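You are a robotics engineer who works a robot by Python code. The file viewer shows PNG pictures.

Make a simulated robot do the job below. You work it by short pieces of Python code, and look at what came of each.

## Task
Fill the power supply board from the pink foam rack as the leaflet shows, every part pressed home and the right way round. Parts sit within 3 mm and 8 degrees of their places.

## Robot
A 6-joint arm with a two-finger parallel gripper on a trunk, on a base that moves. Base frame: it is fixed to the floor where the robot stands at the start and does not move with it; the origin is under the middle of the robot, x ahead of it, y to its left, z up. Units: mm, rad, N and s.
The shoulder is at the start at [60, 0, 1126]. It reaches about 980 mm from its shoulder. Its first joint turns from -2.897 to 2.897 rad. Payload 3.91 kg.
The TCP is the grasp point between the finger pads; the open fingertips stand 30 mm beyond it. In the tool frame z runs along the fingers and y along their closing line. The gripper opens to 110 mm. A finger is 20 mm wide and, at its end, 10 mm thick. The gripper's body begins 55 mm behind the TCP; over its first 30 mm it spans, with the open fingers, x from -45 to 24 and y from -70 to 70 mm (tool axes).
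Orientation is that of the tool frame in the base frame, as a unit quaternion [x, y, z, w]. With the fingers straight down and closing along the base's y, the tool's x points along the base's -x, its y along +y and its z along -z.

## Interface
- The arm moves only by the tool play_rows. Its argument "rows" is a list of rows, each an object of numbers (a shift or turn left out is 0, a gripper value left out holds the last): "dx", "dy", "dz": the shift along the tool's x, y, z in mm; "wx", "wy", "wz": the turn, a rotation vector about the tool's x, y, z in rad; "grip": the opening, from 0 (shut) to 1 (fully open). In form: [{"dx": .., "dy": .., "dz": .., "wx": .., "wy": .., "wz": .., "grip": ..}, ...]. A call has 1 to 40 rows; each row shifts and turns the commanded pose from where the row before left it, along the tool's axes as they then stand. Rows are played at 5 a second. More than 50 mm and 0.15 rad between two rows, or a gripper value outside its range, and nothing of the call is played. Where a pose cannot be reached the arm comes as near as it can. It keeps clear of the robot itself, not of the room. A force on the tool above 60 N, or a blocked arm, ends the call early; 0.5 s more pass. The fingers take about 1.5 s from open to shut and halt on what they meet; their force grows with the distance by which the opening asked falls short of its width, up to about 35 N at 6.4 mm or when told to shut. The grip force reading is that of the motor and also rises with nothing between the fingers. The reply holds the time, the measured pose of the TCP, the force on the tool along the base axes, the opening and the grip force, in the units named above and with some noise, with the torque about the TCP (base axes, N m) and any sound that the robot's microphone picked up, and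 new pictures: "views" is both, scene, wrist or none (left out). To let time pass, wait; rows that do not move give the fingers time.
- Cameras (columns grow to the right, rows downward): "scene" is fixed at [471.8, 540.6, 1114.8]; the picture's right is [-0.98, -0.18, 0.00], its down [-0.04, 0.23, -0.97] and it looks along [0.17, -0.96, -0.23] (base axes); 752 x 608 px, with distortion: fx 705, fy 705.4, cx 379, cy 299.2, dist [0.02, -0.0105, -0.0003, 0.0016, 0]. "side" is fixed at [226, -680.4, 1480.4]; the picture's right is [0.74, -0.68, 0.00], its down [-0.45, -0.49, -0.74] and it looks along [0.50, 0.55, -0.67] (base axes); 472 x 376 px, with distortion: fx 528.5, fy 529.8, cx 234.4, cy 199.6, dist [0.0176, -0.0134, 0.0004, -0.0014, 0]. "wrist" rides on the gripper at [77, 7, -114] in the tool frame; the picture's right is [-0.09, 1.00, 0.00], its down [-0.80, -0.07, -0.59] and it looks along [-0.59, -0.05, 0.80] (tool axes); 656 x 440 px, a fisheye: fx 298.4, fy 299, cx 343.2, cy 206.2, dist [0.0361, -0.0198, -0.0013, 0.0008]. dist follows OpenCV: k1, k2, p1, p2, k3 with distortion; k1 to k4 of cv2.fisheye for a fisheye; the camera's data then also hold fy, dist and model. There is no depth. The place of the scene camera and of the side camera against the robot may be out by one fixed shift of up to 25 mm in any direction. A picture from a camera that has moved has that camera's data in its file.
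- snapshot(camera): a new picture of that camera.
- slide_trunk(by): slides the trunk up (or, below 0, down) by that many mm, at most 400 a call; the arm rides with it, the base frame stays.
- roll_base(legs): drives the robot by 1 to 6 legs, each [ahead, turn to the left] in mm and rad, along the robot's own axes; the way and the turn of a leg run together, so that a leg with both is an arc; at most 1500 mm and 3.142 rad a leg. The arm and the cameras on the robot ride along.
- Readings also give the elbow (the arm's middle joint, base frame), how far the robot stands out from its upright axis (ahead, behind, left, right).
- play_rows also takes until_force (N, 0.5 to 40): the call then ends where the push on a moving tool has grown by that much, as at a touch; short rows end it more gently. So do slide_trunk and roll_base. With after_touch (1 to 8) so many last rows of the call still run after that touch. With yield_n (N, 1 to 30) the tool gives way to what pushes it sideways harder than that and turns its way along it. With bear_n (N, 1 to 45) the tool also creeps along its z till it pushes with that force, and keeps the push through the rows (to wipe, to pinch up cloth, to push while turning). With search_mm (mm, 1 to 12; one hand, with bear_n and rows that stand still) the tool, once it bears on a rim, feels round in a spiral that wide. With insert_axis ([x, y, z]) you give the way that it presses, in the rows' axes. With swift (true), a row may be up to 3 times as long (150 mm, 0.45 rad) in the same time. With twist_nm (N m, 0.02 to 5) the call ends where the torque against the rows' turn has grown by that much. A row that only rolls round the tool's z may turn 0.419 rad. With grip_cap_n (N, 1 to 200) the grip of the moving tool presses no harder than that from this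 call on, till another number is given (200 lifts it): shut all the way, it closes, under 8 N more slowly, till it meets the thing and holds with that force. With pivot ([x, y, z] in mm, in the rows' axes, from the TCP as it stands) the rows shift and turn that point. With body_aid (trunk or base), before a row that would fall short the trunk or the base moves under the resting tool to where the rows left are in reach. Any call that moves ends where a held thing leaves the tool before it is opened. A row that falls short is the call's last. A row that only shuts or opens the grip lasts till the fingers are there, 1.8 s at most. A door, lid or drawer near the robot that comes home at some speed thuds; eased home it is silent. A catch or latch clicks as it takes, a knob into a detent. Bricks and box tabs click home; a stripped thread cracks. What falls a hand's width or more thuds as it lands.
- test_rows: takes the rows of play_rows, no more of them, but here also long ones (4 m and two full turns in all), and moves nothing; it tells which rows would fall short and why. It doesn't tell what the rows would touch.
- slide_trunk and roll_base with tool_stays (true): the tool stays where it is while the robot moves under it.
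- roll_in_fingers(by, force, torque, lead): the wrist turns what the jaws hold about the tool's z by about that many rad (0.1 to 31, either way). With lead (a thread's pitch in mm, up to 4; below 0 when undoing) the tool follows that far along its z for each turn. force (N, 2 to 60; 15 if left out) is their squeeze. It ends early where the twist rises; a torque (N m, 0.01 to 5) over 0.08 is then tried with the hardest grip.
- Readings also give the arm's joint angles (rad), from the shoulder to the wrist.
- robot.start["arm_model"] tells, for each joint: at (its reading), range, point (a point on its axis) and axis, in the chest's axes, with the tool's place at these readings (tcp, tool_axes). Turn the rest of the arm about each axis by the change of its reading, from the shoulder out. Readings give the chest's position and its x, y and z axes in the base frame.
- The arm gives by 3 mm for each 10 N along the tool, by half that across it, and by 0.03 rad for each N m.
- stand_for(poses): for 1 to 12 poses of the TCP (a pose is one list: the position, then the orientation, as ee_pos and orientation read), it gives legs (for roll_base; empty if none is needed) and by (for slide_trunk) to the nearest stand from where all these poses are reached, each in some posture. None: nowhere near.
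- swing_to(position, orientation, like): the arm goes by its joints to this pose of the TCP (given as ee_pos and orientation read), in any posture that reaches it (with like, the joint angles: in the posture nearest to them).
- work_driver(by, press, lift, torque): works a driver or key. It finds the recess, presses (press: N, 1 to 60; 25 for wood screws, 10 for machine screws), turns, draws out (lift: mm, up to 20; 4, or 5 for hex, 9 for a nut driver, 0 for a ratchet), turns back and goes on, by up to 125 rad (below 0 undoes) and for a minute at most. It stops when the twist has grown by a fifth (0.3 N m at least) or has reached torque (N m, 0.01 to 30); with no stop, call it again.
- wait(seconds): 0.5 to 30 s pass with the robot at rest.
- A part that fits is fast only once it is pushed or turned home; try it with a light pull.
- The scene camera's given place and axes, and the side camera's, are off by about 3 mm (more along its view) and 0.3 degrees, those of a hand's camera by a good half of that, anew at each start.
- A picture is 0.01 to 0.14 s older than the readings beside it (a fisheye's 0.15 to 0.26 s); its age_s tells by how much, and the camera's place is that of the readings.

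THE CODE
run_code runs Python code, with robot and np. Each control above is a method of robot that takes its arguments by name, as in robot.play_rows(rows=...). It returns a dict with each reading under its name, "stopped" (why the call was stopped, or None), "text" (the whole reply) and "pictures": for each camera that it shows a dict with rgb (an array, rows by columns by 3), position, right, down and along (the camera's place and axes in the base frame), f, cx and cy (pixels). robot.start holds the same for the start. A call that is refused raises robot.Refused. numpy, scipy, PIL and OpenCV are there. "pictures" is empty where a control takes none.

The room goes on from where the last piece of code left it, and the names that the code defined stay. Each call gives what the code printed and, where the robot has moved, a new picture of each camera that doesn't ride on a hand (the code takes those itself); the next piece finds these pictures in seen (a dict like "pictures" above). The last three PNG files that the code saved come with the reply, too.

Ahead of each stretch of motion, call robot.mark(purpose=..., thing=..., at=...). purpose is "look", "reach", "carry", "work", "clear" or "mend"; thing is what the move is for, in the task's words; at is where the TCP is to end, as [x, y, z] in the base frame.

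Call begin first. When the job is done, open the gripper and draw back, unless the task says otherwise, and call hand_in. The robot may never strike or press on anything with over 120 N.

Request:
begin()

```text
The code runs in /workdir/runs/start0.
time: 0.0
ee_pos: [270.7, -334.2, 1051.5]
orientation: [0.0, 1.0, 0.0, 0.001]
contact_force: [-1.0, 0.0, 0.0]
ft_torque: [-0.01, 0.01, -0.02]
opening: 110.0
finger_force: 0.0
joint angles: [1.009, 0.213, 0.0, 2.206, 0.0, 0.723, -1.009]
elbow: [126.2, -100.7, 1509.1]
trunk travel left (down, up): [-551.0, 59.0]
robot x, y, heading: [0.8, -1.0, 0.001]
stands out: [327.0, 260.0, 263.0, 404.0]
chest position: [0.2, -0.6, 1125.4]
chest axes: [[1.0, 0.0001, 0.0], [-0.0001, 1.0, 0.0], [0.0, 0.0, 1.0]]
at 0 s; pictures: scene, side
```

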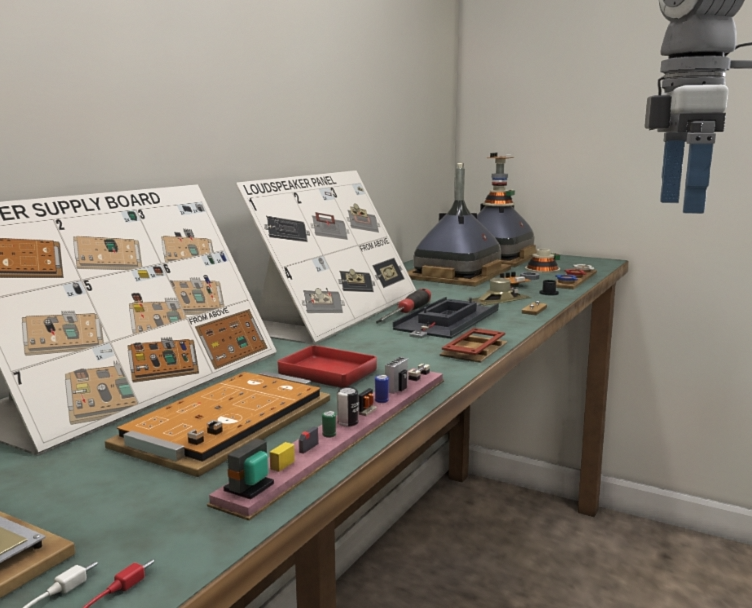

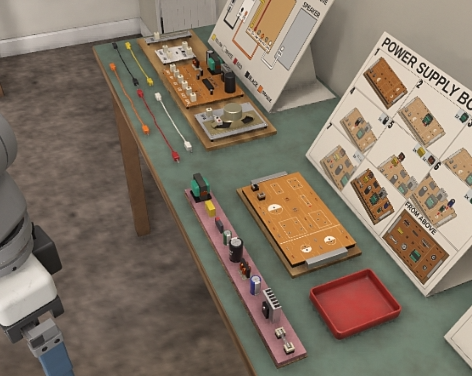

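```python
from PIL import Image
import cv2, json
print(robot.start.keys())
print(robot.start['arm_model'])
for k,v in robot.start['pictures'].items():
    print(k,{a:b for a,b in v.items() if a!='rgb'})
def save(rgb,name,box=None,s=1):
    im=Image.fromarray(rgb)
    if box: im=im.crop(box)
    if s!=1: im=im.resize((int(im.width*s),int(im.height*s)),Image.LANCZOS)
    im.save(name)
sc=robot.start['pictures']['scene']; sd=robot.start['pictures']['side']
save(sc['rgb'],'a.png',(0,170,300,470),4)
save(sc['rgb'],'b.png',(90,330,460,530),4)
w=robot.snapshot(camera='wrist')
print(w.keys())
print({a:b for a,b in w['pictures']['wrist'].items() if a!='rgb'})
save(w['pictures']['wrist']['rgb'],'c.png',None,2)
```

```text
dict_keys(['stopped', 'text', 'time', 'ee_pos', 'orientation', 'contact_force', 'ft_torque', 'opening', 'finger_force', 'joint angles', 'elbow', 'trunk travel left (down, up)', 'robot x, y, heading', 'stands out', 'chest position', 'chest axes', 'pictures', 'arm_model'])
{'at': [1.00863, 0.21241, 0.0, 2.20627, -0.00017, 0.72292, -1.00845], 'range': [[-2.86234, 2.86234], [-1.46608, 2.05949], [0.0, 0.0], [0.03491, 2.56563], [-2.86234, 2.86234], [-2.00713, 2.00713], [-3.00197, 3.00197]], 'point': [[60.0, 0.0, -159.8], [60.0, 0.0, 0.2], [73.4, -21.4, 117.5], [124.6, -102.6, 383.2], [181.5, -192.8, 319.4], [270.2, -333.7, 130.8], [270.2, -333.7, 60.8]], 'axis': [[0.0, 0.0, -1.0], [0.8461, 0.5331, 0.0], [0.0, 0.0, 0.0], [0.8461, 0.5331, 0.0], [0.3527, -0.5598, -0.7498], [0.846, 0.5331, 0.0], [0.0, -0.0001, -1.0]], 'slides': [False, False, False, False, False, False, False], 'tcp': [270.2, -333.7, -74.2], 'tool_axes': [[-1.0, 0.0, 0.0], [0.0, 1.0, -0.0001], [0.0, -0.0001, -1.0]]}
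scene {'position': array([ 471.8,  540.6, 1114.8]), 'right': array([-0.9843, -0.1768,  0.    ]), 'down': array([-0.0412,  0.2296, -0.9724]), 'along': array([ 0.1719, -0.9571, -0.2332]), 'f': 705.0, 'cx': 379.0, 'cy': 299.2, 'fy': 705.4, 'dist': array([ 0.02  , -0.0105, -0.0003,  0.0016,  0.    ]), 'model': 'radial', 'age_s': 0.106}
wrist {'position': array([ 192.9, -327.7, 1164.9]), 'right': array([ 8.750e-02,  9.961e-01, -7.000e-04]), 'down': array([ 0.8022, -0.07  ,  0.5928]), 'along': array([ 0.5905, -0.0524, -0.8053]), 'f': 298.4, 'cx': 343.2, 'cy': 206.2, 'fy': 299.0, 'dist': array([ 0.0361, -0.0198, -0.0013,  0.0008]), 'model': 'fisheye', 'age_s': 0.226}
side {'position': array([ 226. , -680.4, 1480.4]), 'right': array([ 0.7376, -0.6752,  0.    ]), 'down': array([-0.4528, -0.4946, -0.7419]), 'along': array([ 0.5009,  0.5472, -0.6705]), 'f': 528.5, 'cx': 234.4, 'cy': 199.6, 'fy': 529.8, 'dist': array([ 0.0176, -0.0134,  0.0004, -0.0014,  0.    ]), 'model': 'radial', 'age_s': 0.094}
dict_keys(['stopped', 'text', 'taken', 'pictures'])
{'position': array([ 192.9, -327.7, 1164.9]), 'right': array([ 8.750e-02,  9.961e-01, -7.000e-04]), 'down': array([ 0.8022, -0.07  ,  0.5928]), 'along': array([ 0.5905, -0.0524, -0.8053]), 'f': 298.4, 'cx': 343.2, 'cy': 206.2, 'fy': 299.0, 'dist': array([ 0.0361, -0.0198, -0.0013,  0.0008]), 'model': 'fisheye', 'age_s': 0.226}
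at 0 s; pictures: a.png, b.png, c.png
```

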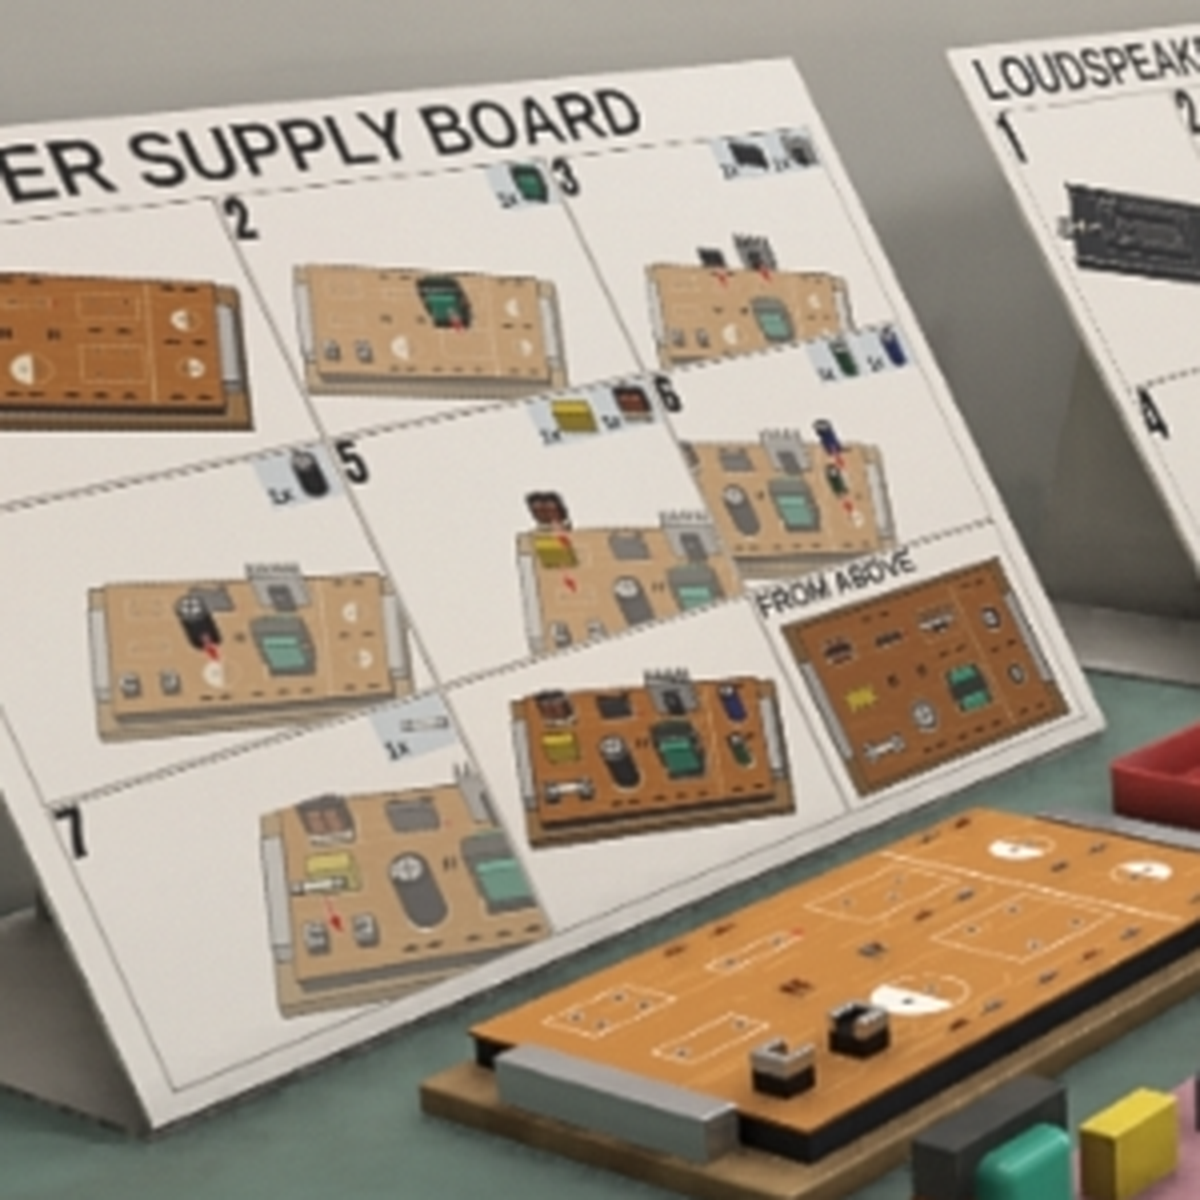

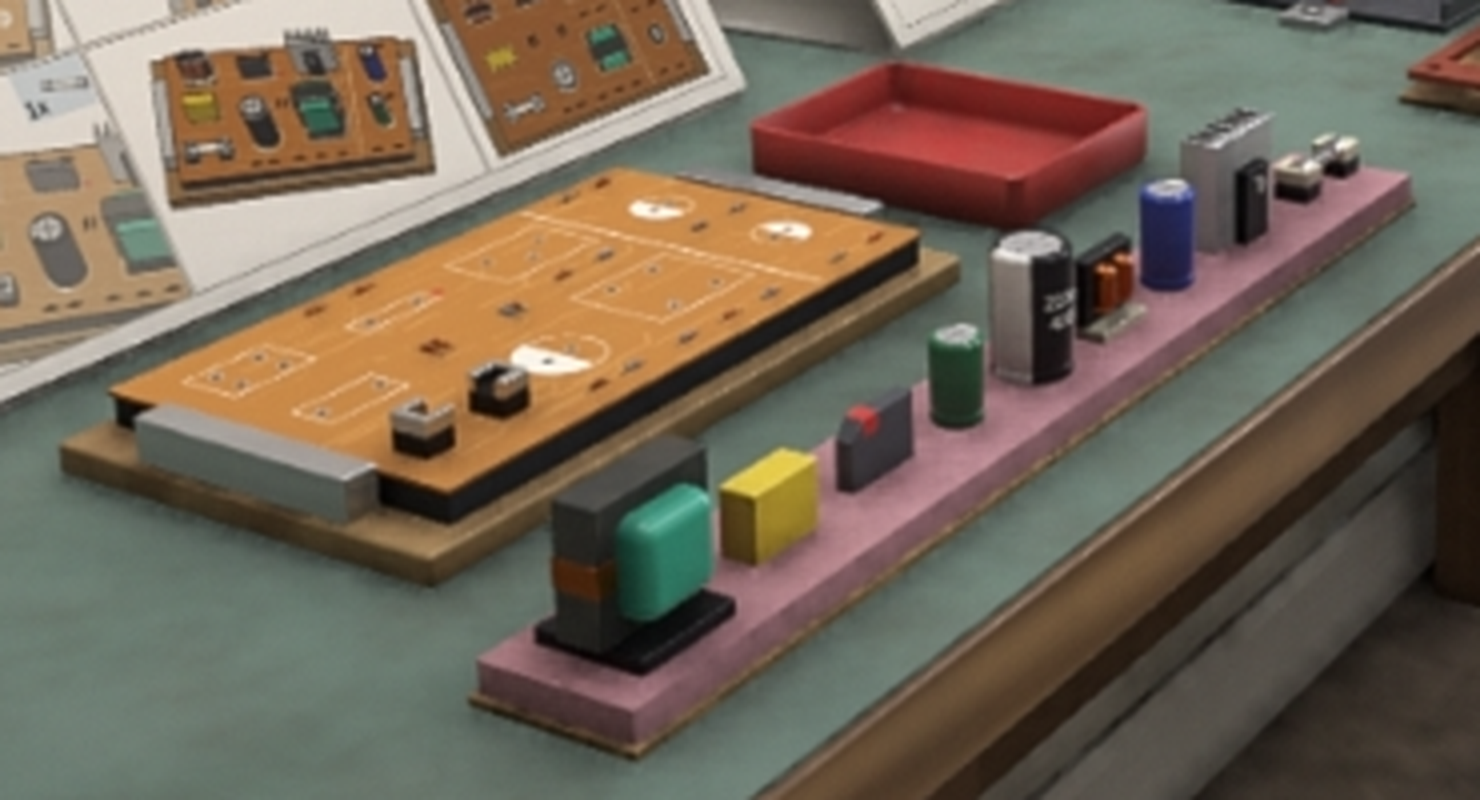

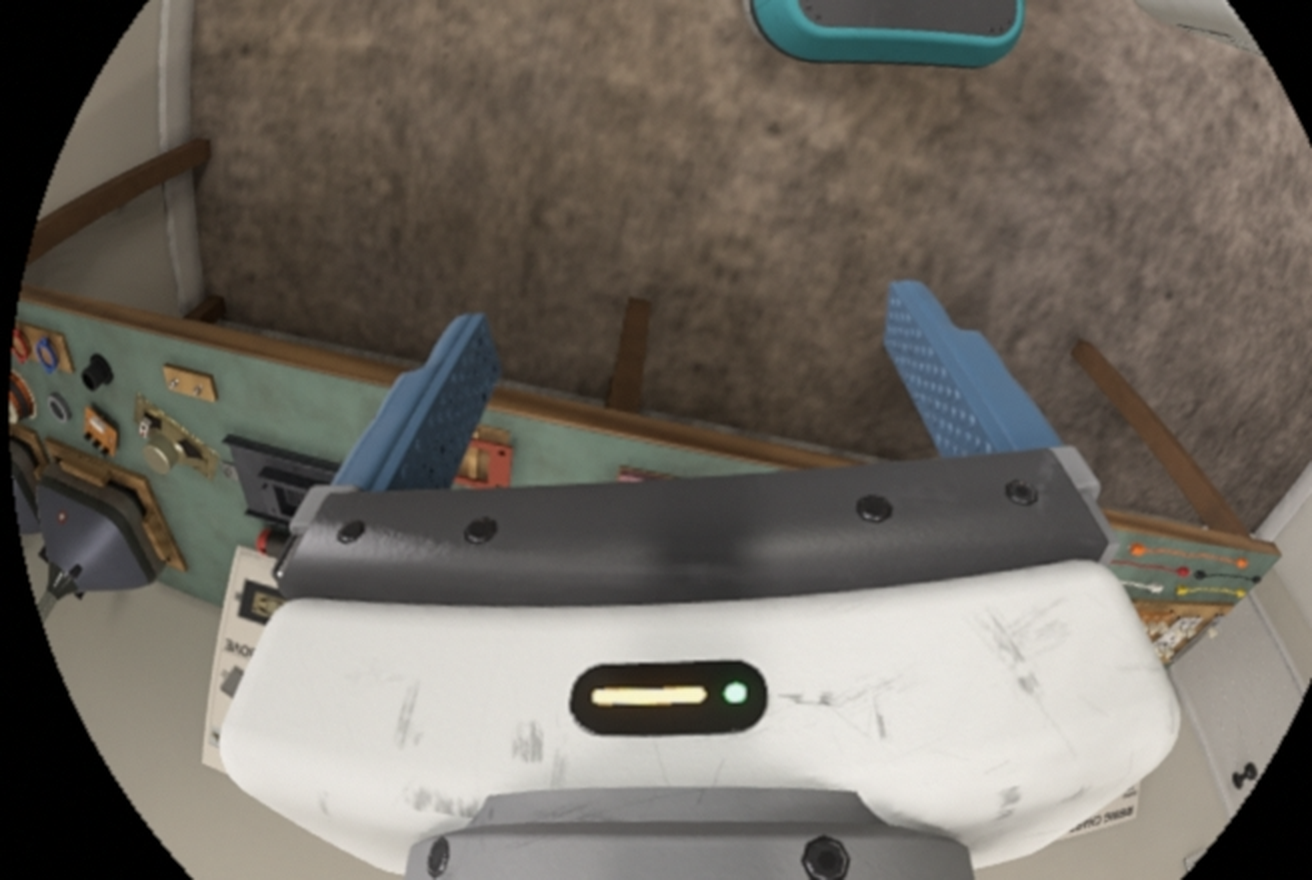

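```python
from scipy.spatial.transform import Rotation as Rot
from scipy.optimize import least_squares
def snap(cam,n=1):
    ims=[]
    for i in range(n):
        p=robot.snapshot(camera=cam)['pictures'][cam]; ims.append(p['rgb'].astype(np.float32))
    p=dict(p); p['rgb']=np.clip(np.mean(ims,0)+.5,0,255).astype(np.uint8); return p
def KR(c):
    K=np.array([[c['f'],0,c['cx']],[0,c['fy'],c['cy']],[0,0,1.]])
    R=np.array([c['right'],c['down'],c['along']],float)
    u,_,vt=np.linalg.svd(R); return K,u@vt
def proj(c,P):
    K,R=KR(c); P=np.asarray(P,float); sh=P.shape[:-1]
    Q=(P.reshape(-1,3)-c['position'])@R.T
    d=np.asarray(c['dist'],float)
    if c['model']=='fisheye':
        r=np.hypot(Q[:,0],Q[:,1])+1e-12; t=np.arctan2(r,Q[:,2])
        td=t*(1+d[0]*t**2+d[1]*t**4+d[2]*t**6+d[3]*t**8)
        x=td*Q[:,0]/r; y=td*Q[:,1]/r
    else:
        a=Q[:,0]/Q[:,2]; b=Q[:,1]/Q[:,2]; r2=a*a+b*b
        k=1+d[0]*r2+d[1]*r2**2+d[4]*r2**3
        x=a*k+2*d[2]*a*b+d[3]*(r2+2*a*a); y=b*k+d[2]*(r2+2*b*b)+2*d[3]*a*b
    return np.stack([K[0,0]*x+K[0,2],K[1,1]*y+K[1,2]],-1).reshape(*sh,2)
def ray(c,uv):
    K,R=KR(c); p=np.array(uv,float).reshape(-1,1,2); d=np.asarray(c['dist'],float)
    if c['model']=='fisheye': q=cv2.fisheye.undistortPoints(p,K,d)
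    else: q=cv2.undistortPoints(p,K,d)
    v=np.c_[q.reshape(-1,2),np.ones(len(p))]@R
    v/=np.linalg.norm(v,axis=1,keepdims=True)
    return v[0] if np.ndim(uv)==1 else v
def onz(c,uv,z):
    v=ray(c,uv); t=(z-c['position'][2])/v[...,2]
    return c['position']+v*np.asarray(t)[...,None]
def tri(obs):
    A=np.zeros((3,3));b=np.zeros(3)
    for c,uv in obs:
        v=ray(c,uv);M=np.eye(3)-np.outer(v,v);A+=M;b+=M@c['position']
    P=np.linalg.solve(A,b)
    return P,[np.round(proj(c,P)-uv,1) for c,uv in obs]
from PIL import ImageDraw
def zoom(c,name,box,s,pts=None,step=10):
    x0,y0,x1,y1=box
    im=Image.fromarray(c['rgb']).crop(box).resize(((x1-x0)*s,(y1-y0)*s),Image.BICUBIC)
    d=ImageDraw.Draw(im)
    for x in range((x0//step+1)*step,x1,step):
        X=(x-x0+.5)*s; d.line([X,0,X,8],fill='yellow'); d.text((X-8,9),str(x),fill='yellow')
    for y in range((y0//step+1)*step,y1,step):
        Y=(y-y0+.5)*s; d.line([0,Y,8,Y],fill='yellow'); d.text((10,Y-5),str(y),fill='yellow')
    if pts is not None:
        for u,v in np.reshape(pts,(-1,2)):
            X=(u-x0+.5)*s;Y=(v-y0+.5)*s; d.ellipse([X-2,Y-2,X+2,Y+2],fill='cyan')
    im.save(name)
S0=snap('scene',8); D0=snap('side',8)
zoom(D0,'a.png',(170,150,380,376),5)
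zoom(D0,'b.png',(295,25,472,300),5)
zoom(S0,'c.png',(90,330,460,530),4,step=20)
np.set_printoptions(precision=2,suppress=True)
```

```text
at 0 s; pictures: a.png, b.png, c.png
```

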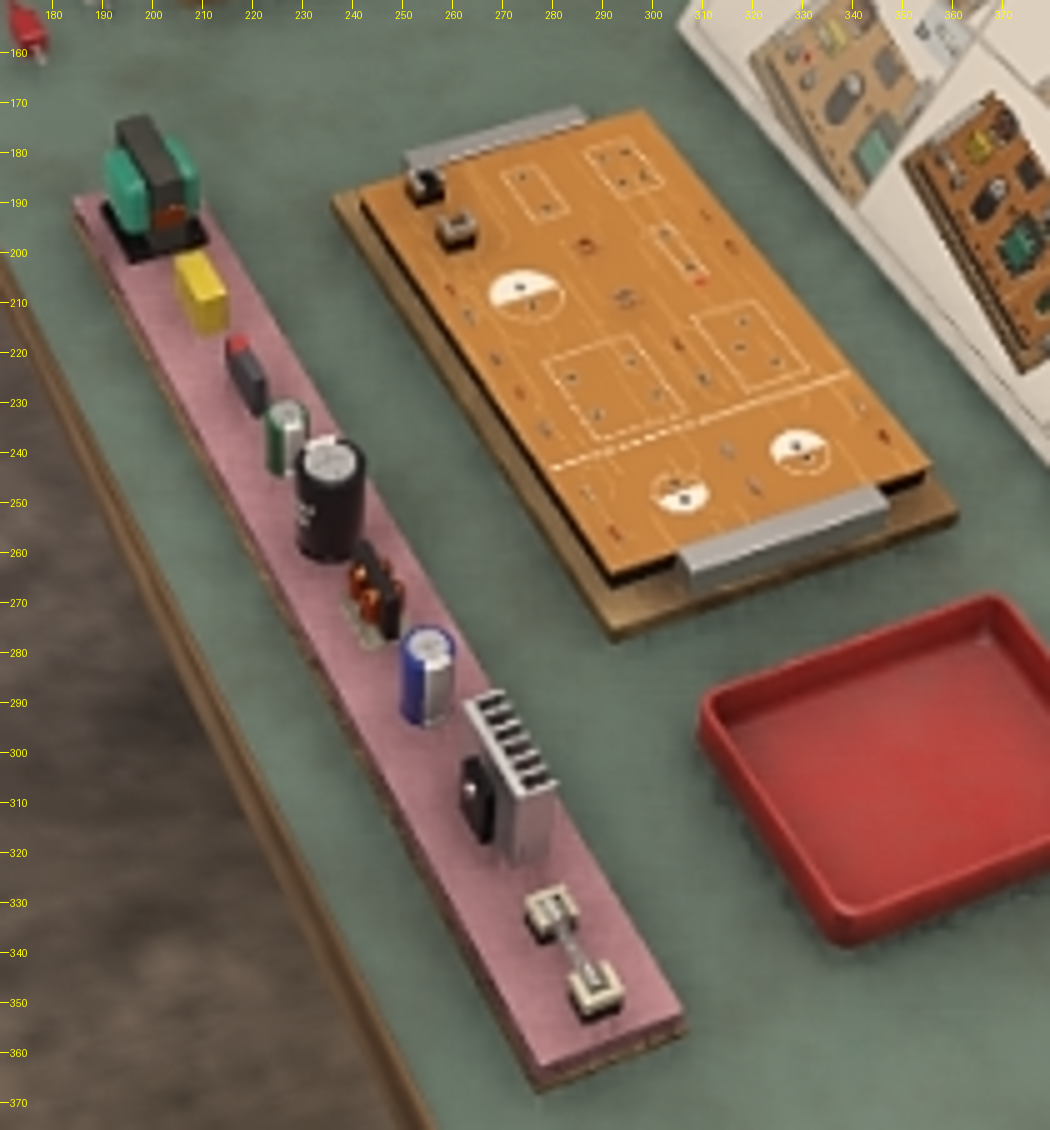

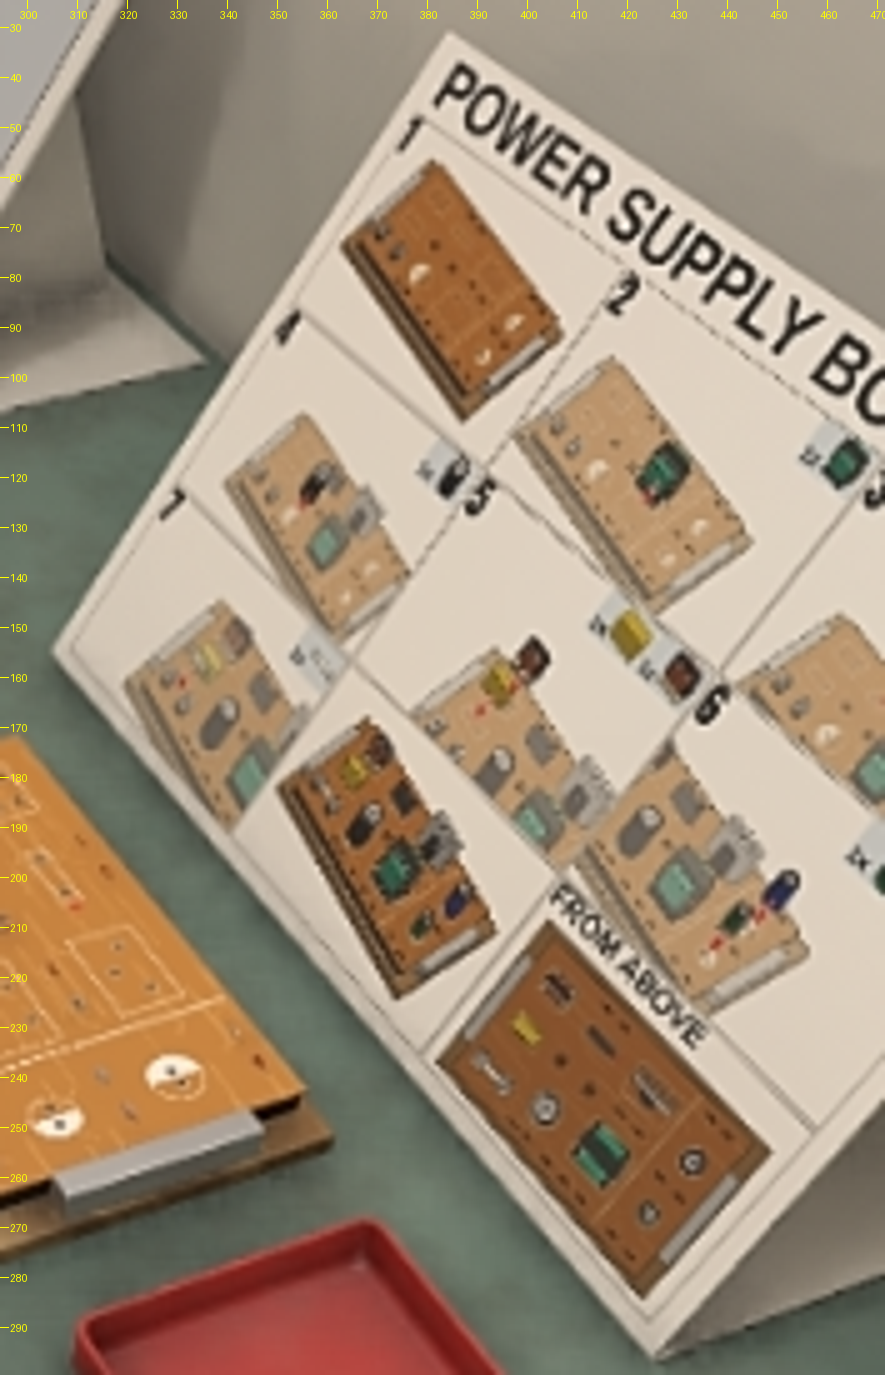

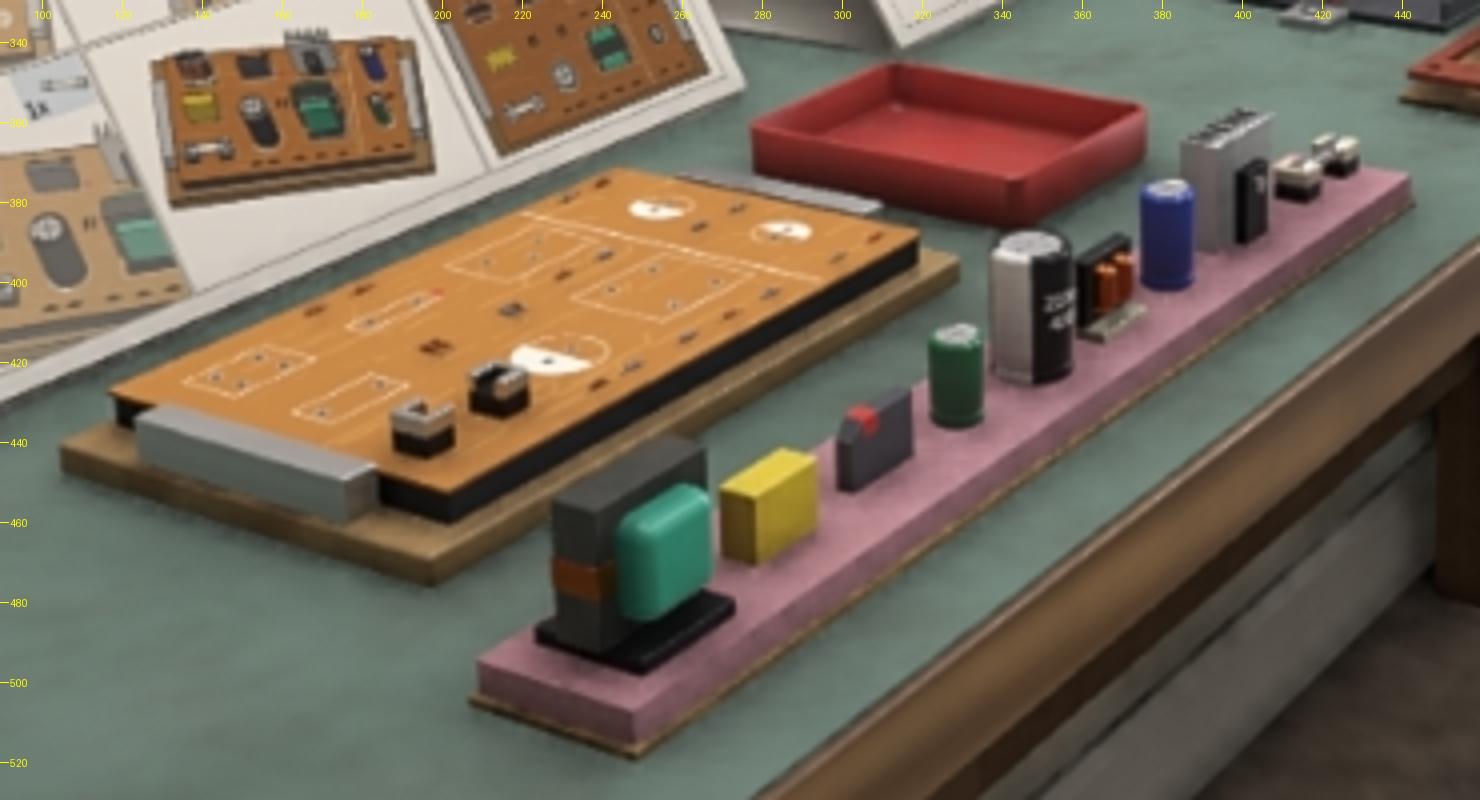

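```python
def sp(X,Y): return np.array([90+X/4-.5,330+Y/4-.5])
def dp(X,Y): return np.array([170+X/5-.5,150+Y/5-.5])
pairs={
'b_nl':((449,490),(360,192)),'b_fl':((108,391),(641,108)),'b_fr':((613,167),(932,464)),'b_nr':((920,231),(611,574)),
'r_nl':((636,711),(73,201)),'r_nr':((1410,173),(541,1068)),
'Ch1':((548,361),(520,287)),'Y1':((321,413),(522,177)),'Y2':((381,384),(546,207)),
'T1':((673,305),(572,378)),'T2':((611,289),(632,361)),'T3':((653,270),(657,395)),'T4':((716,282),(598,414)),
'R1':((370,323),(665,233)),'R2':((417,301),(691,265)),'Rdot':((437,293),(702,281)),
'B1':((654,209),(796,446)),'G2':((787,230),(685,499)),
'bigtop':((1031,243),(331,461)),'gtop':((957,331),(287,412)),'btop':((1167,187),(428,645)),
'ytop':((769,473),(200,275)),'ttop':((630,473),(148,151)),
}
PP={}
for k,(a,b) in pairs.items():
    P,e=tri([(S0,sp(*a)),(D0,dp(*b))]);PP[k]=P;print(k,P,e)
L={'bl':([38,452],[305.3,154.3]),'br':([276,352],[426.5,296])}
for k,(a,b) in L.items():
    P,e=tri([(S0,np.array(a,float)),(D0,np.array(b,float))]);PP['L'+k]=P;print(k,P,e)
P,e=tri([(S0,np.array([59.5,224.5])),(D0,np.array([419.5,83.5]))]);print('2',P,e);PP['L2']=P
zoom(S0,'a.png',(620,50,752,230),6,pts=proj(S0,[[270.7,-334.2+s*55,1021.5] for s in(-1,1)]))
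zoom(D0,'b.png',(0,240,130,376),6,pts=proj(D0,[[270.7,-334.2+s*55,1021.5] for s in(-1,1)]))
```

```text
b_nl [776.77 -98.87 786.78] [array([-0.9, -0.7]), array([-0.3,  0.5])]
b_fl [ 897.83 -140.02  787.85] [array([-1. , -0.9]), array([-0.3,  0.6])]
b_fr [ 825.87 -346.75  787.55] [array([-0.7, -0.6]), array([-0.4,  0.6])]
b_nr [ 703.54 -304.06  787.41] [array([-0.5, -0.4]), array([-0.3,  0.4])]
r_nl [694.94 -16.51 777.47] [array([-0.9, -0.6]), array([-0.3,  0.4])]
r_nr [ 553.61 -415.44  778.42] [array([-1. , -0.5]), array([-0.8,  0.8])]
Ch1 [ 783.18 -182.    787.64] [array([-0.9, -0.8]), array([-0.4,  0.6])]
Y1 [ 831.12 -136.63  787.38] [array([-0.6, -0.5]), array([-0.2,  0.4])]
Y2 [ 823.35 -157.    788.32] [array([-1. , -0.9]), array([-0.4,  0.7])]
T1 [ 762.11 -229.54  787.51] [array([-0.9, -0.7]), array([-0.4,  0.6])]
T2 [ 785.33 -238.45  787.52] [array([-0.8, -0.6]), array([-0.4,  0.6])]
T3 [ 778.64 -256.81  787.39] [array([-1. , -0.8]), array([-0.5,  0.7])]
T4 [ 755.13 -249.1   787.93] [array([-1. , -0.8]), array([-0.5,  0.7])]
R1 [ 846.81 -199.23  788.08] [array([-1. , -0.9]), array([-0.4,  0.7])]
R2 [ 840.54 -218.43  787.91] [array([-1. , -0.9]), array([-0.4,  0.7])]
Rdot [ 837.67 -226.85  787.26] [array([-0.9, -0.8]), array([-0.4,  0.6])]
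B1 [ 796.68 -308.17  787.78] [array([-0.7, -0.6]), array([-0.3,  0.5])]
G2 [ 747.58 -298.27  787.44] [array([-0.9, -0.7]), array([-0.5,  0.7])]
bigtop [ 647.88 -221.44  818.31] [array([-1.1, -0.7]), array([-0.6,  0.7])]
gtop [ 661.01 -184.02  805.02] [array([-1.1, -0.7]), array([-0.5,  0.6])]
btop [ 620.77 -297.32  810.62] [array([-1. , -0.7]), array([-0.6,  0.7])]
ytop [ 690.14 -101.88  797.45] [array([-1.1, -0.8]), array([-0.4,  0.6])]
ttop [707.54 -52.03 818.89] [array([-0.6, -0.4]), array([-0.2,  0.3])]
bl [969.37 -98.92 771.26] [array([-1.2, -1.2]), array([-0.4,  0.7])]
br [ 827.77 -493.83  770.27] [array([-1.3, -1.1]), array([-0.9,  1.4])]
2 [1040.24 -282.63  996.71] [array([-0.6, -0.9]), array([-0.2,  0.8])]
at 0 s; pictures: a.png, b.png
```

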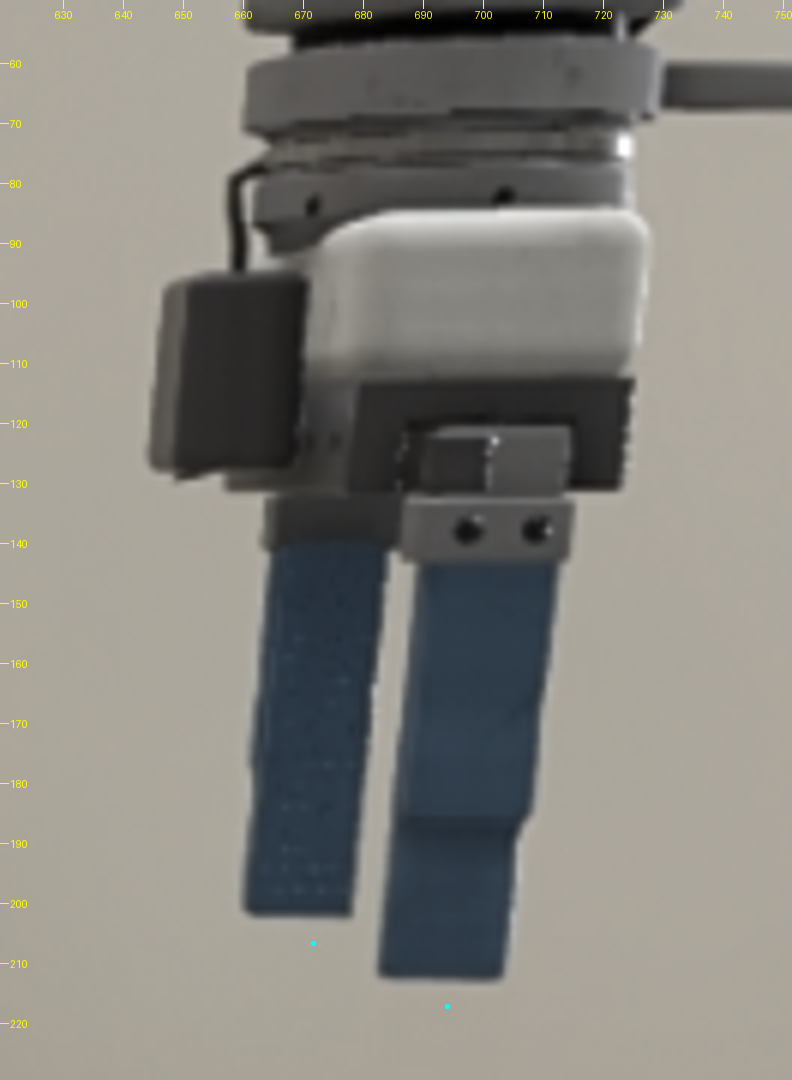

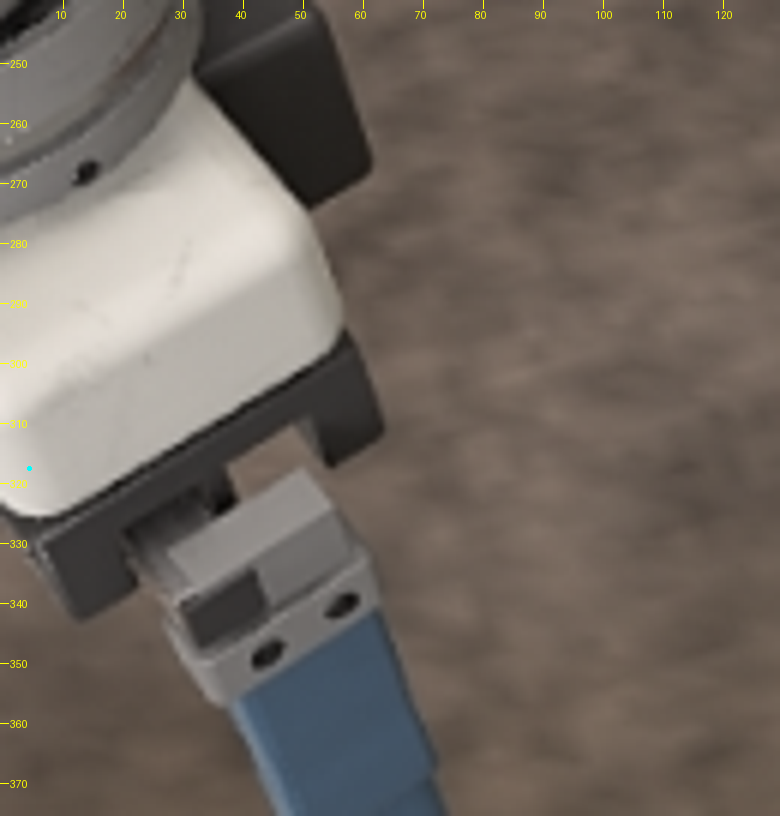

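```python
def ortho(c,O,ex,ey,w,h,s):
    X,Y=np.meshgrid((np.arange(int(w*s))+.5)/s,(np.arange(int(h*s))+.5)/s)
    P=np.asarray(O)+X[...,None]*np.asarray(ex)+Y[...,None]*np.asarray(ey)
    uv=proj(c,P).astype(np.float32)
    return cv2.remap(c['rgb'],uv[...,0],uv[...,1],cv2.INTER_CUBIC)
ex=PP['Lbr']-PP['Lbl'];W=np.linalg.norm(ex);ex/=W
up=PP['L2']-PP['Lbl'];up-=ex*(up@ex);up/=np.linalg.norm(up);print(ex,up,W)
Lex,Lup=ex,up
save(ortho(S0,PP['Lbl']+up*305,ex,-up,420,305,3.5),'a.png')
a=ortho(S0,PP['Lbl']+up*100+ex*140,ex,-up,280,100,5);b=ortho(D0,PP['Lbl']+up*100+ex*140,ex,-up,280,100,5)
save(np.vstack([a,b]),'b.png')
d=PP['b_nl']-PP['b_nr']+PP['b_fl']-PP['b_fr'];print(np.degrees(np.arctan2(d[0],d[1])))
d=PP['r_nl']-PP['r_nr'];print(np.degrees(np.arctan2(d[0],d[1])))
TH=np.radians(-19.45)
N=np.array([np.cos(TH),np.sin(TH),0]);U=np.array([-np.sin(TH),np.cos(TH),0]);Z=np.array([0,0,1.])
TB=np.array([N,U,Z])
def T(p): return np.asarray(p,float)@TB.T
def B(p): return np.asarray(p,float)@TB
for k,v in PP.items(): print(k,T(v))
a=ortho(S0,B([910,180,787.6]),-U,-N,250,160,4);b=ortho(D0,B([910,180,787.6]),-U,-N,250,160,4)
save(np.vstack([a,b]),'c.png')
```

```text
[-0.34 -0.94 -0.  ] [ 0.47 -0.17  0.87] 419.534159582936
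19.416982142591753
19.50863568394978
b_nl [765.36 165.43 786.78]
b_fl [893.22 166.93 787.85]
b_fr [894.2  -51.96 787.55]
b_nr [764.63 -52.44 787.41]
r_nl [660.78 215.83 777.47]
r_nr [ 660.35 -207.39  778.42]
Ch1 [799.09  89.18 787.64]
Y1 [829.18 147.91 787.38]
Y2 [828.64 126.12 788.32]
T1 [795.05  37.33 787.51]
T2 [819.91  36.66 787.52]
T3 [819.72  17.12 787.39]
T4 [794.99  16.56 787.93]
R1 [864.82  94.11 788.08]
R2 [865.3   73.92 787.91]
Rdot [865.4   65.03 787.26]
B1 [853.83 -25.3  787.78]
G2 [804.24 -32.32 787.44]
bigtop [684.64   6.93 818.31]
gtop [684.57  46.59 805.02]
btop [684.34 -73.65 810.62]
ytop [684.68 133.74 797.45]
ttop [684.49 186.54 818.89]
Lbl [946.99 229.51 771.26]
Lbr [ 944.97 -190.01  770.27]
L2 [1074.99   79.89  996.71]
at 0 s; pictures: a.png, b.png, c.png
```

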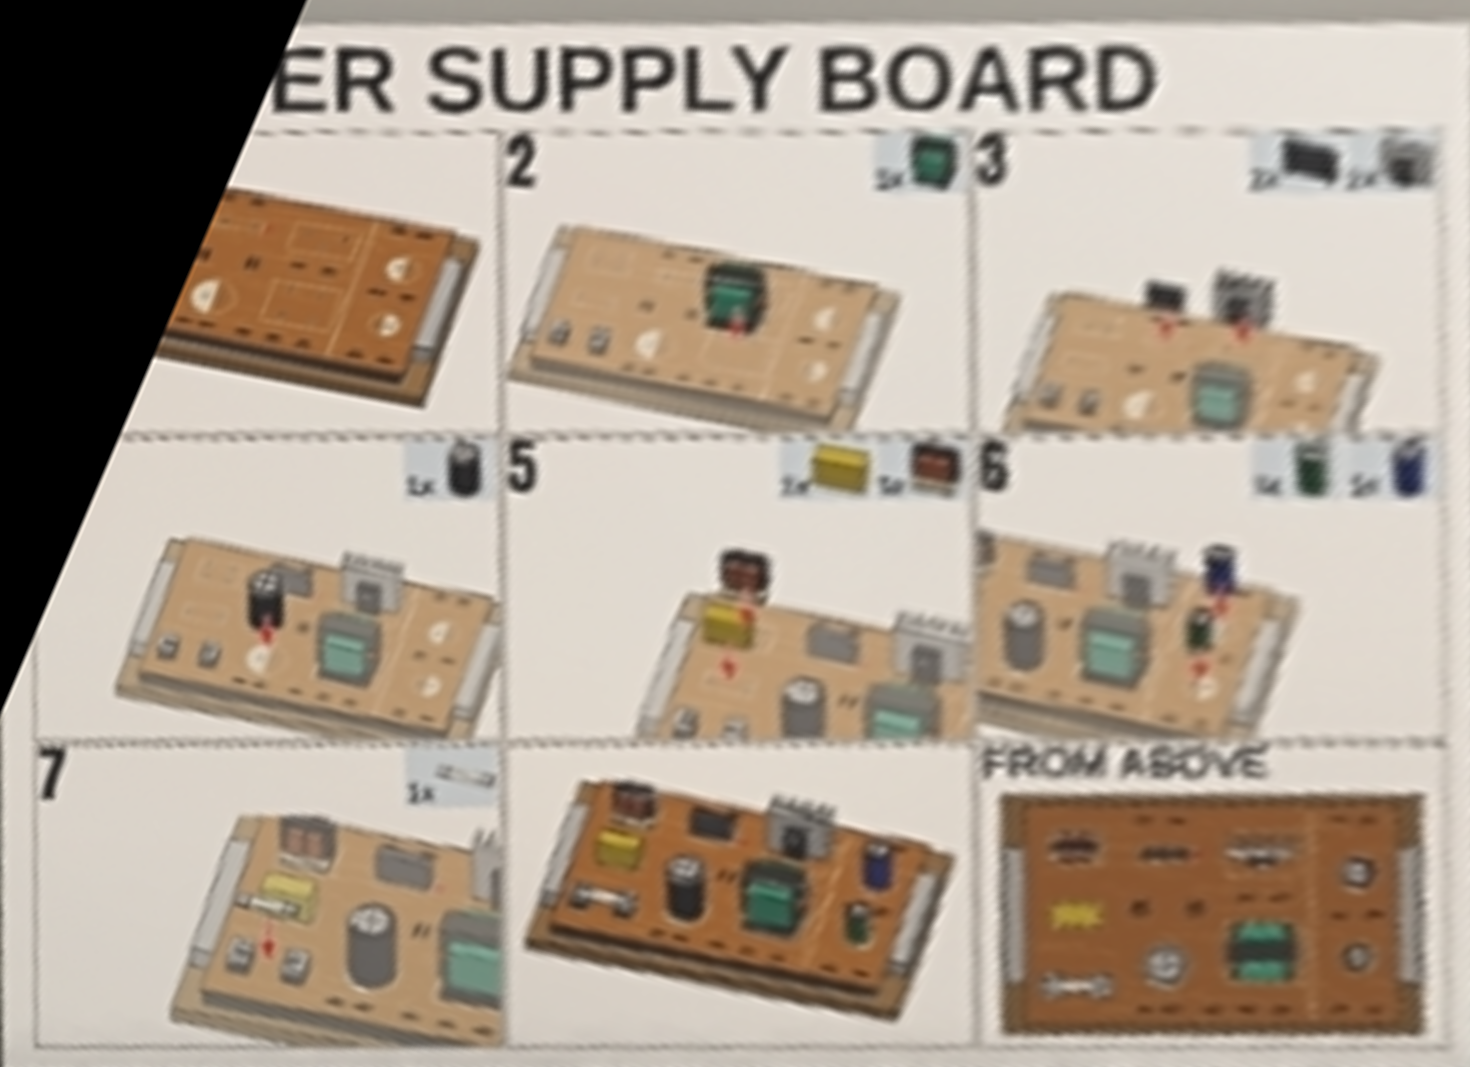

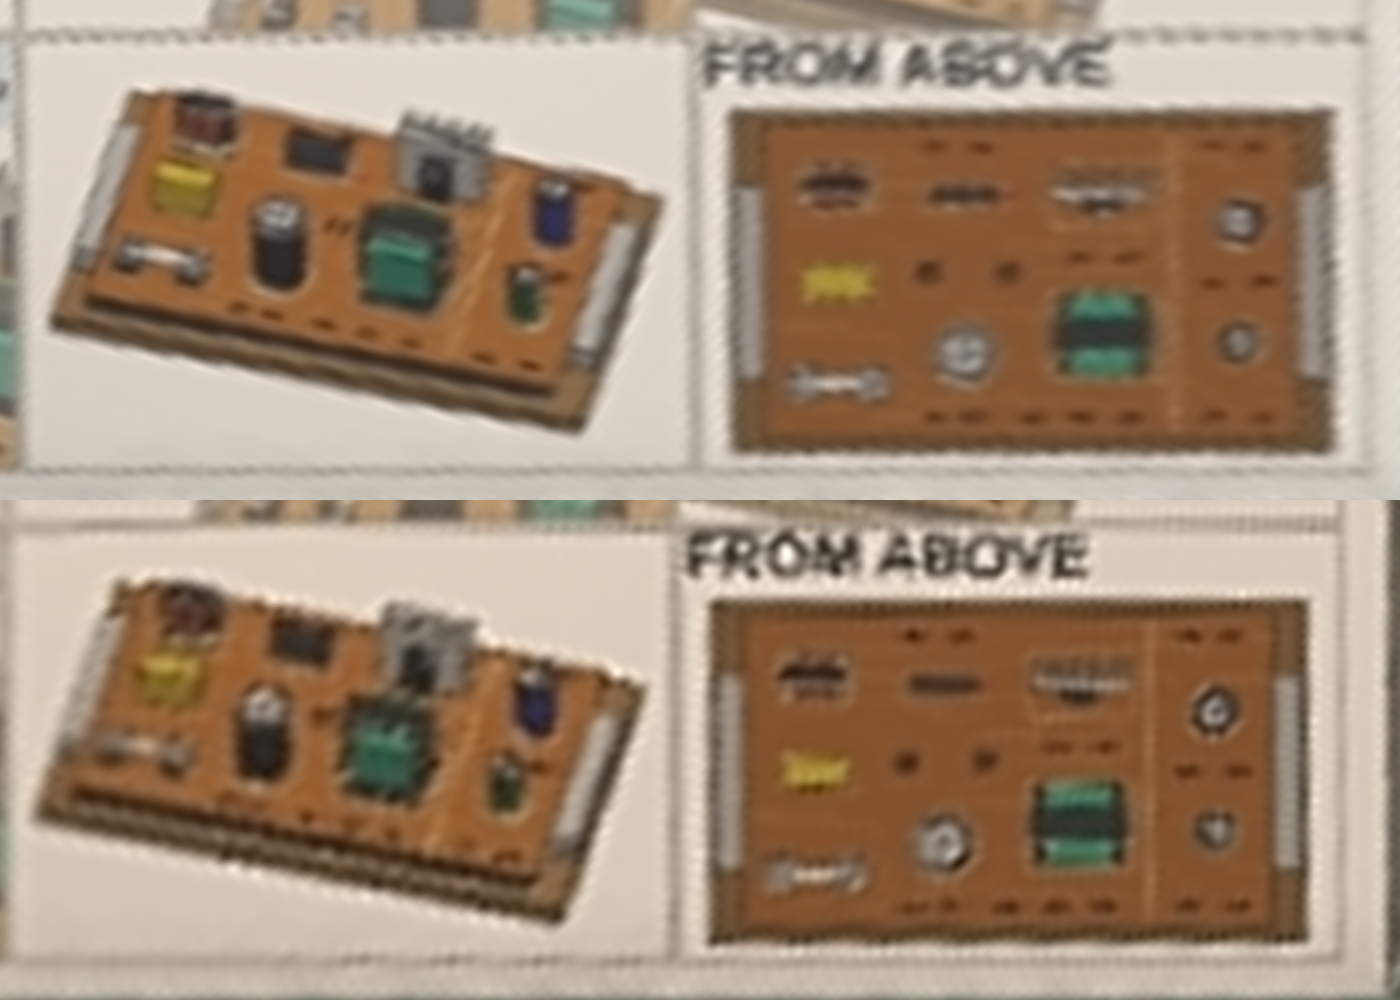

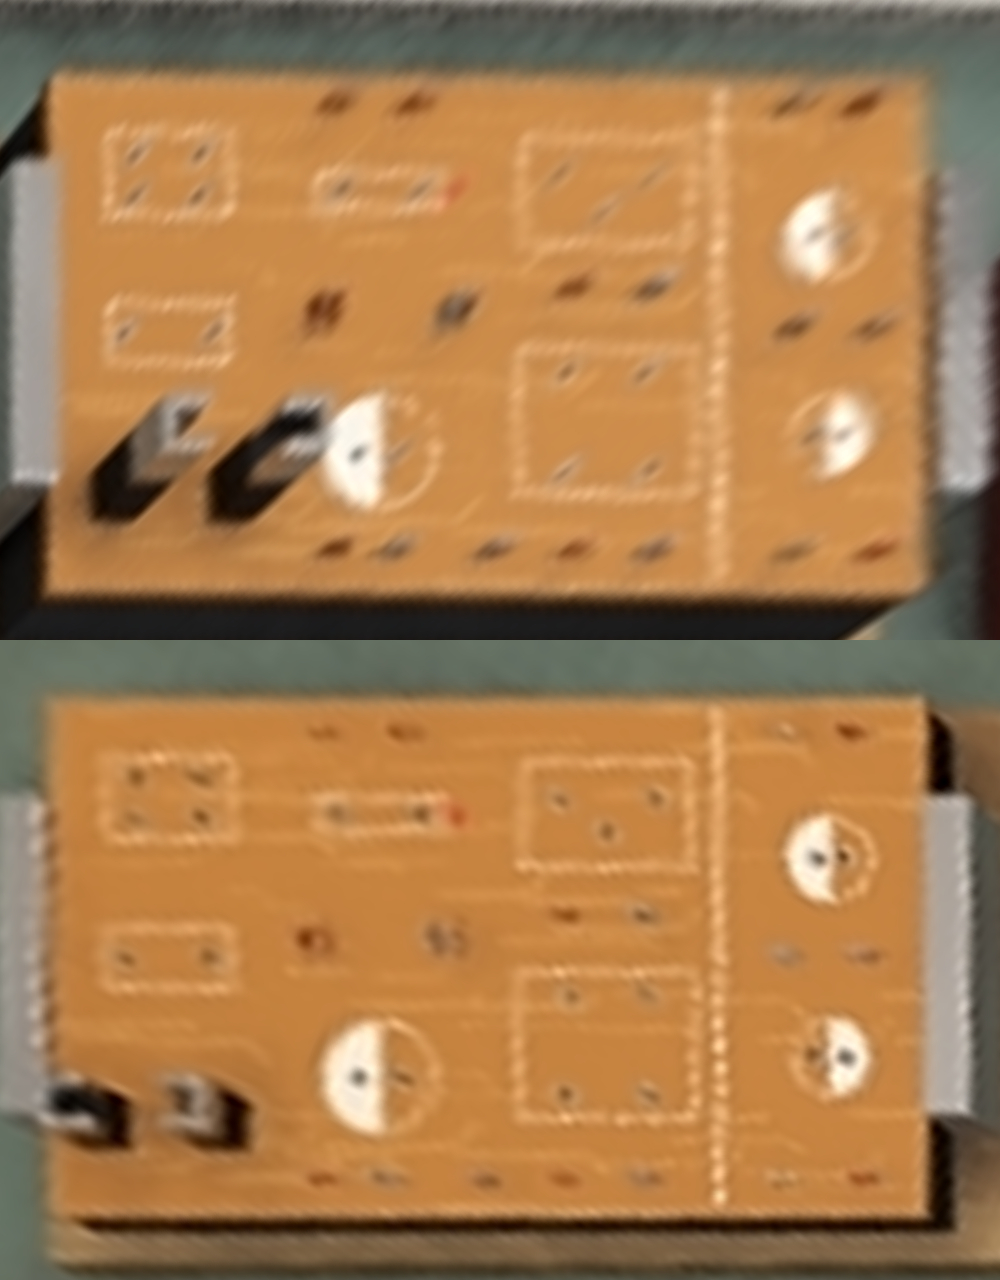

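```python
last=robot.start
def rep(r):
    global last
    last=r
    R=Rot.from_quat(r['orientation']).as_matrix(); Rt=TB@R
    print('t',r['time'],'T',T(r['ee_pos']),'xaxis',np.round(Rt[:,0],4).tolist(),'zaxis',np.round(Rt[:,2],4).tolist(),'F',T(r['contact_force']),'M',T(r['ft_torque']),'open',r['opening'],r['finger_force'],'stop',r['stopped'])
    for l in r['text'].split('\n'):
        if l.split(':')[0] not in ('time','ee_pos','orientation','contact_force','ft_torque','opening','finger_force','joint angles','elbow','trunk travel left (down, up)','robot x, y, heading','stands out','chest position','chest axes'): print('   >',l)
    return r
def Rtool(side,dyaw=0.):
    x=Rot.from_rotvec([0,0,dyaw]).apply(U*(1 if side=='L' else -1)); z=-Z
    return Rot.from_matrix(np.c_[x,np.cross(z,x),z])
def torows(p,R,poses):
    rows=[]
    for q,Rq,g in poses:
        d=R.inv().apply(q-p); w=(R.inv()*Rq).as_rotvec()
        r=dict(dx=d[0],dy=d[1],dz=d[2],wx=w[0],wy=w[1],wz=w[2]); r={k:float(v) for k,v in r.items()}
        if g is not None: r['grip']=float(np.clip(g/110,0,1))
        rows.append(r); p,R=q,Rq
    return rows
robot.mark(purpose='reach',thing='transformer',at=[490.7,-334.2,1051.5])
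r=rep(robot.roll_base(legs=[[220,0]]))
print(r['text'])
p0=np.array(r['ee_pos']);R0=Rot.from_quat(r['orientation'])
t=robot.test_rows(rows=torows(p0,R0,[(B([684,186,880]),Rtool('R'),None),(B([684,186,812]),Rtool('R'),None),(B([684,90,880]),Rtool('R'),None),(B([780,90,890]),Rtool('R',-np.pi/2),None),(B([868,90,880]),Rtool('L'),None),(B([868,140,815]),Rtool('L'),None),(B([684,-175,810]),Rtool('L'),None)]))
print(t['text'])
```

```text
t 2.2 T [ 570.2  -152.75 1051.5 ] xaxis [-0.9429, -0.333, -0.002] zaxis [0.0019, 0.0007, -1.0] F [0.38 0.13 0.3 ] M [ 0.02  0.03 -0.04] open 110.0 0.0 stop None
time: 2.2
ee_pos: [486.8, -333.9, 1051.5]
orientation: [0.0, 1.0, 0.0, 0.001]
contact_force: [0.4, 0.0, 0.3]
ft_torque: [0.03, 0.02, -0.04]
opening: 110.0
finger_force: 0.0
joint angles: [1.009, 0.213, 0.0, 2.206, 0.0, 0.723, -1.009]
elbow: [342.7, -103.1, 1510.9]
trunk travel left (down, up): [-551.0, 59.0]
robot x, y, heading: [216.0, 1.1, 0.004]
stands out: [328.0, 260.0, 263.0, 404.0]
chest position: [215.8, 0.2, 1124.8]
chest axes: [[1.0, 0.0005, -0.0008], [-0.0005, 1.0, 0.0], [0.0008, 0.0, 1.0]]
every row is in reach
at 2 s; pictures: scene, side
```

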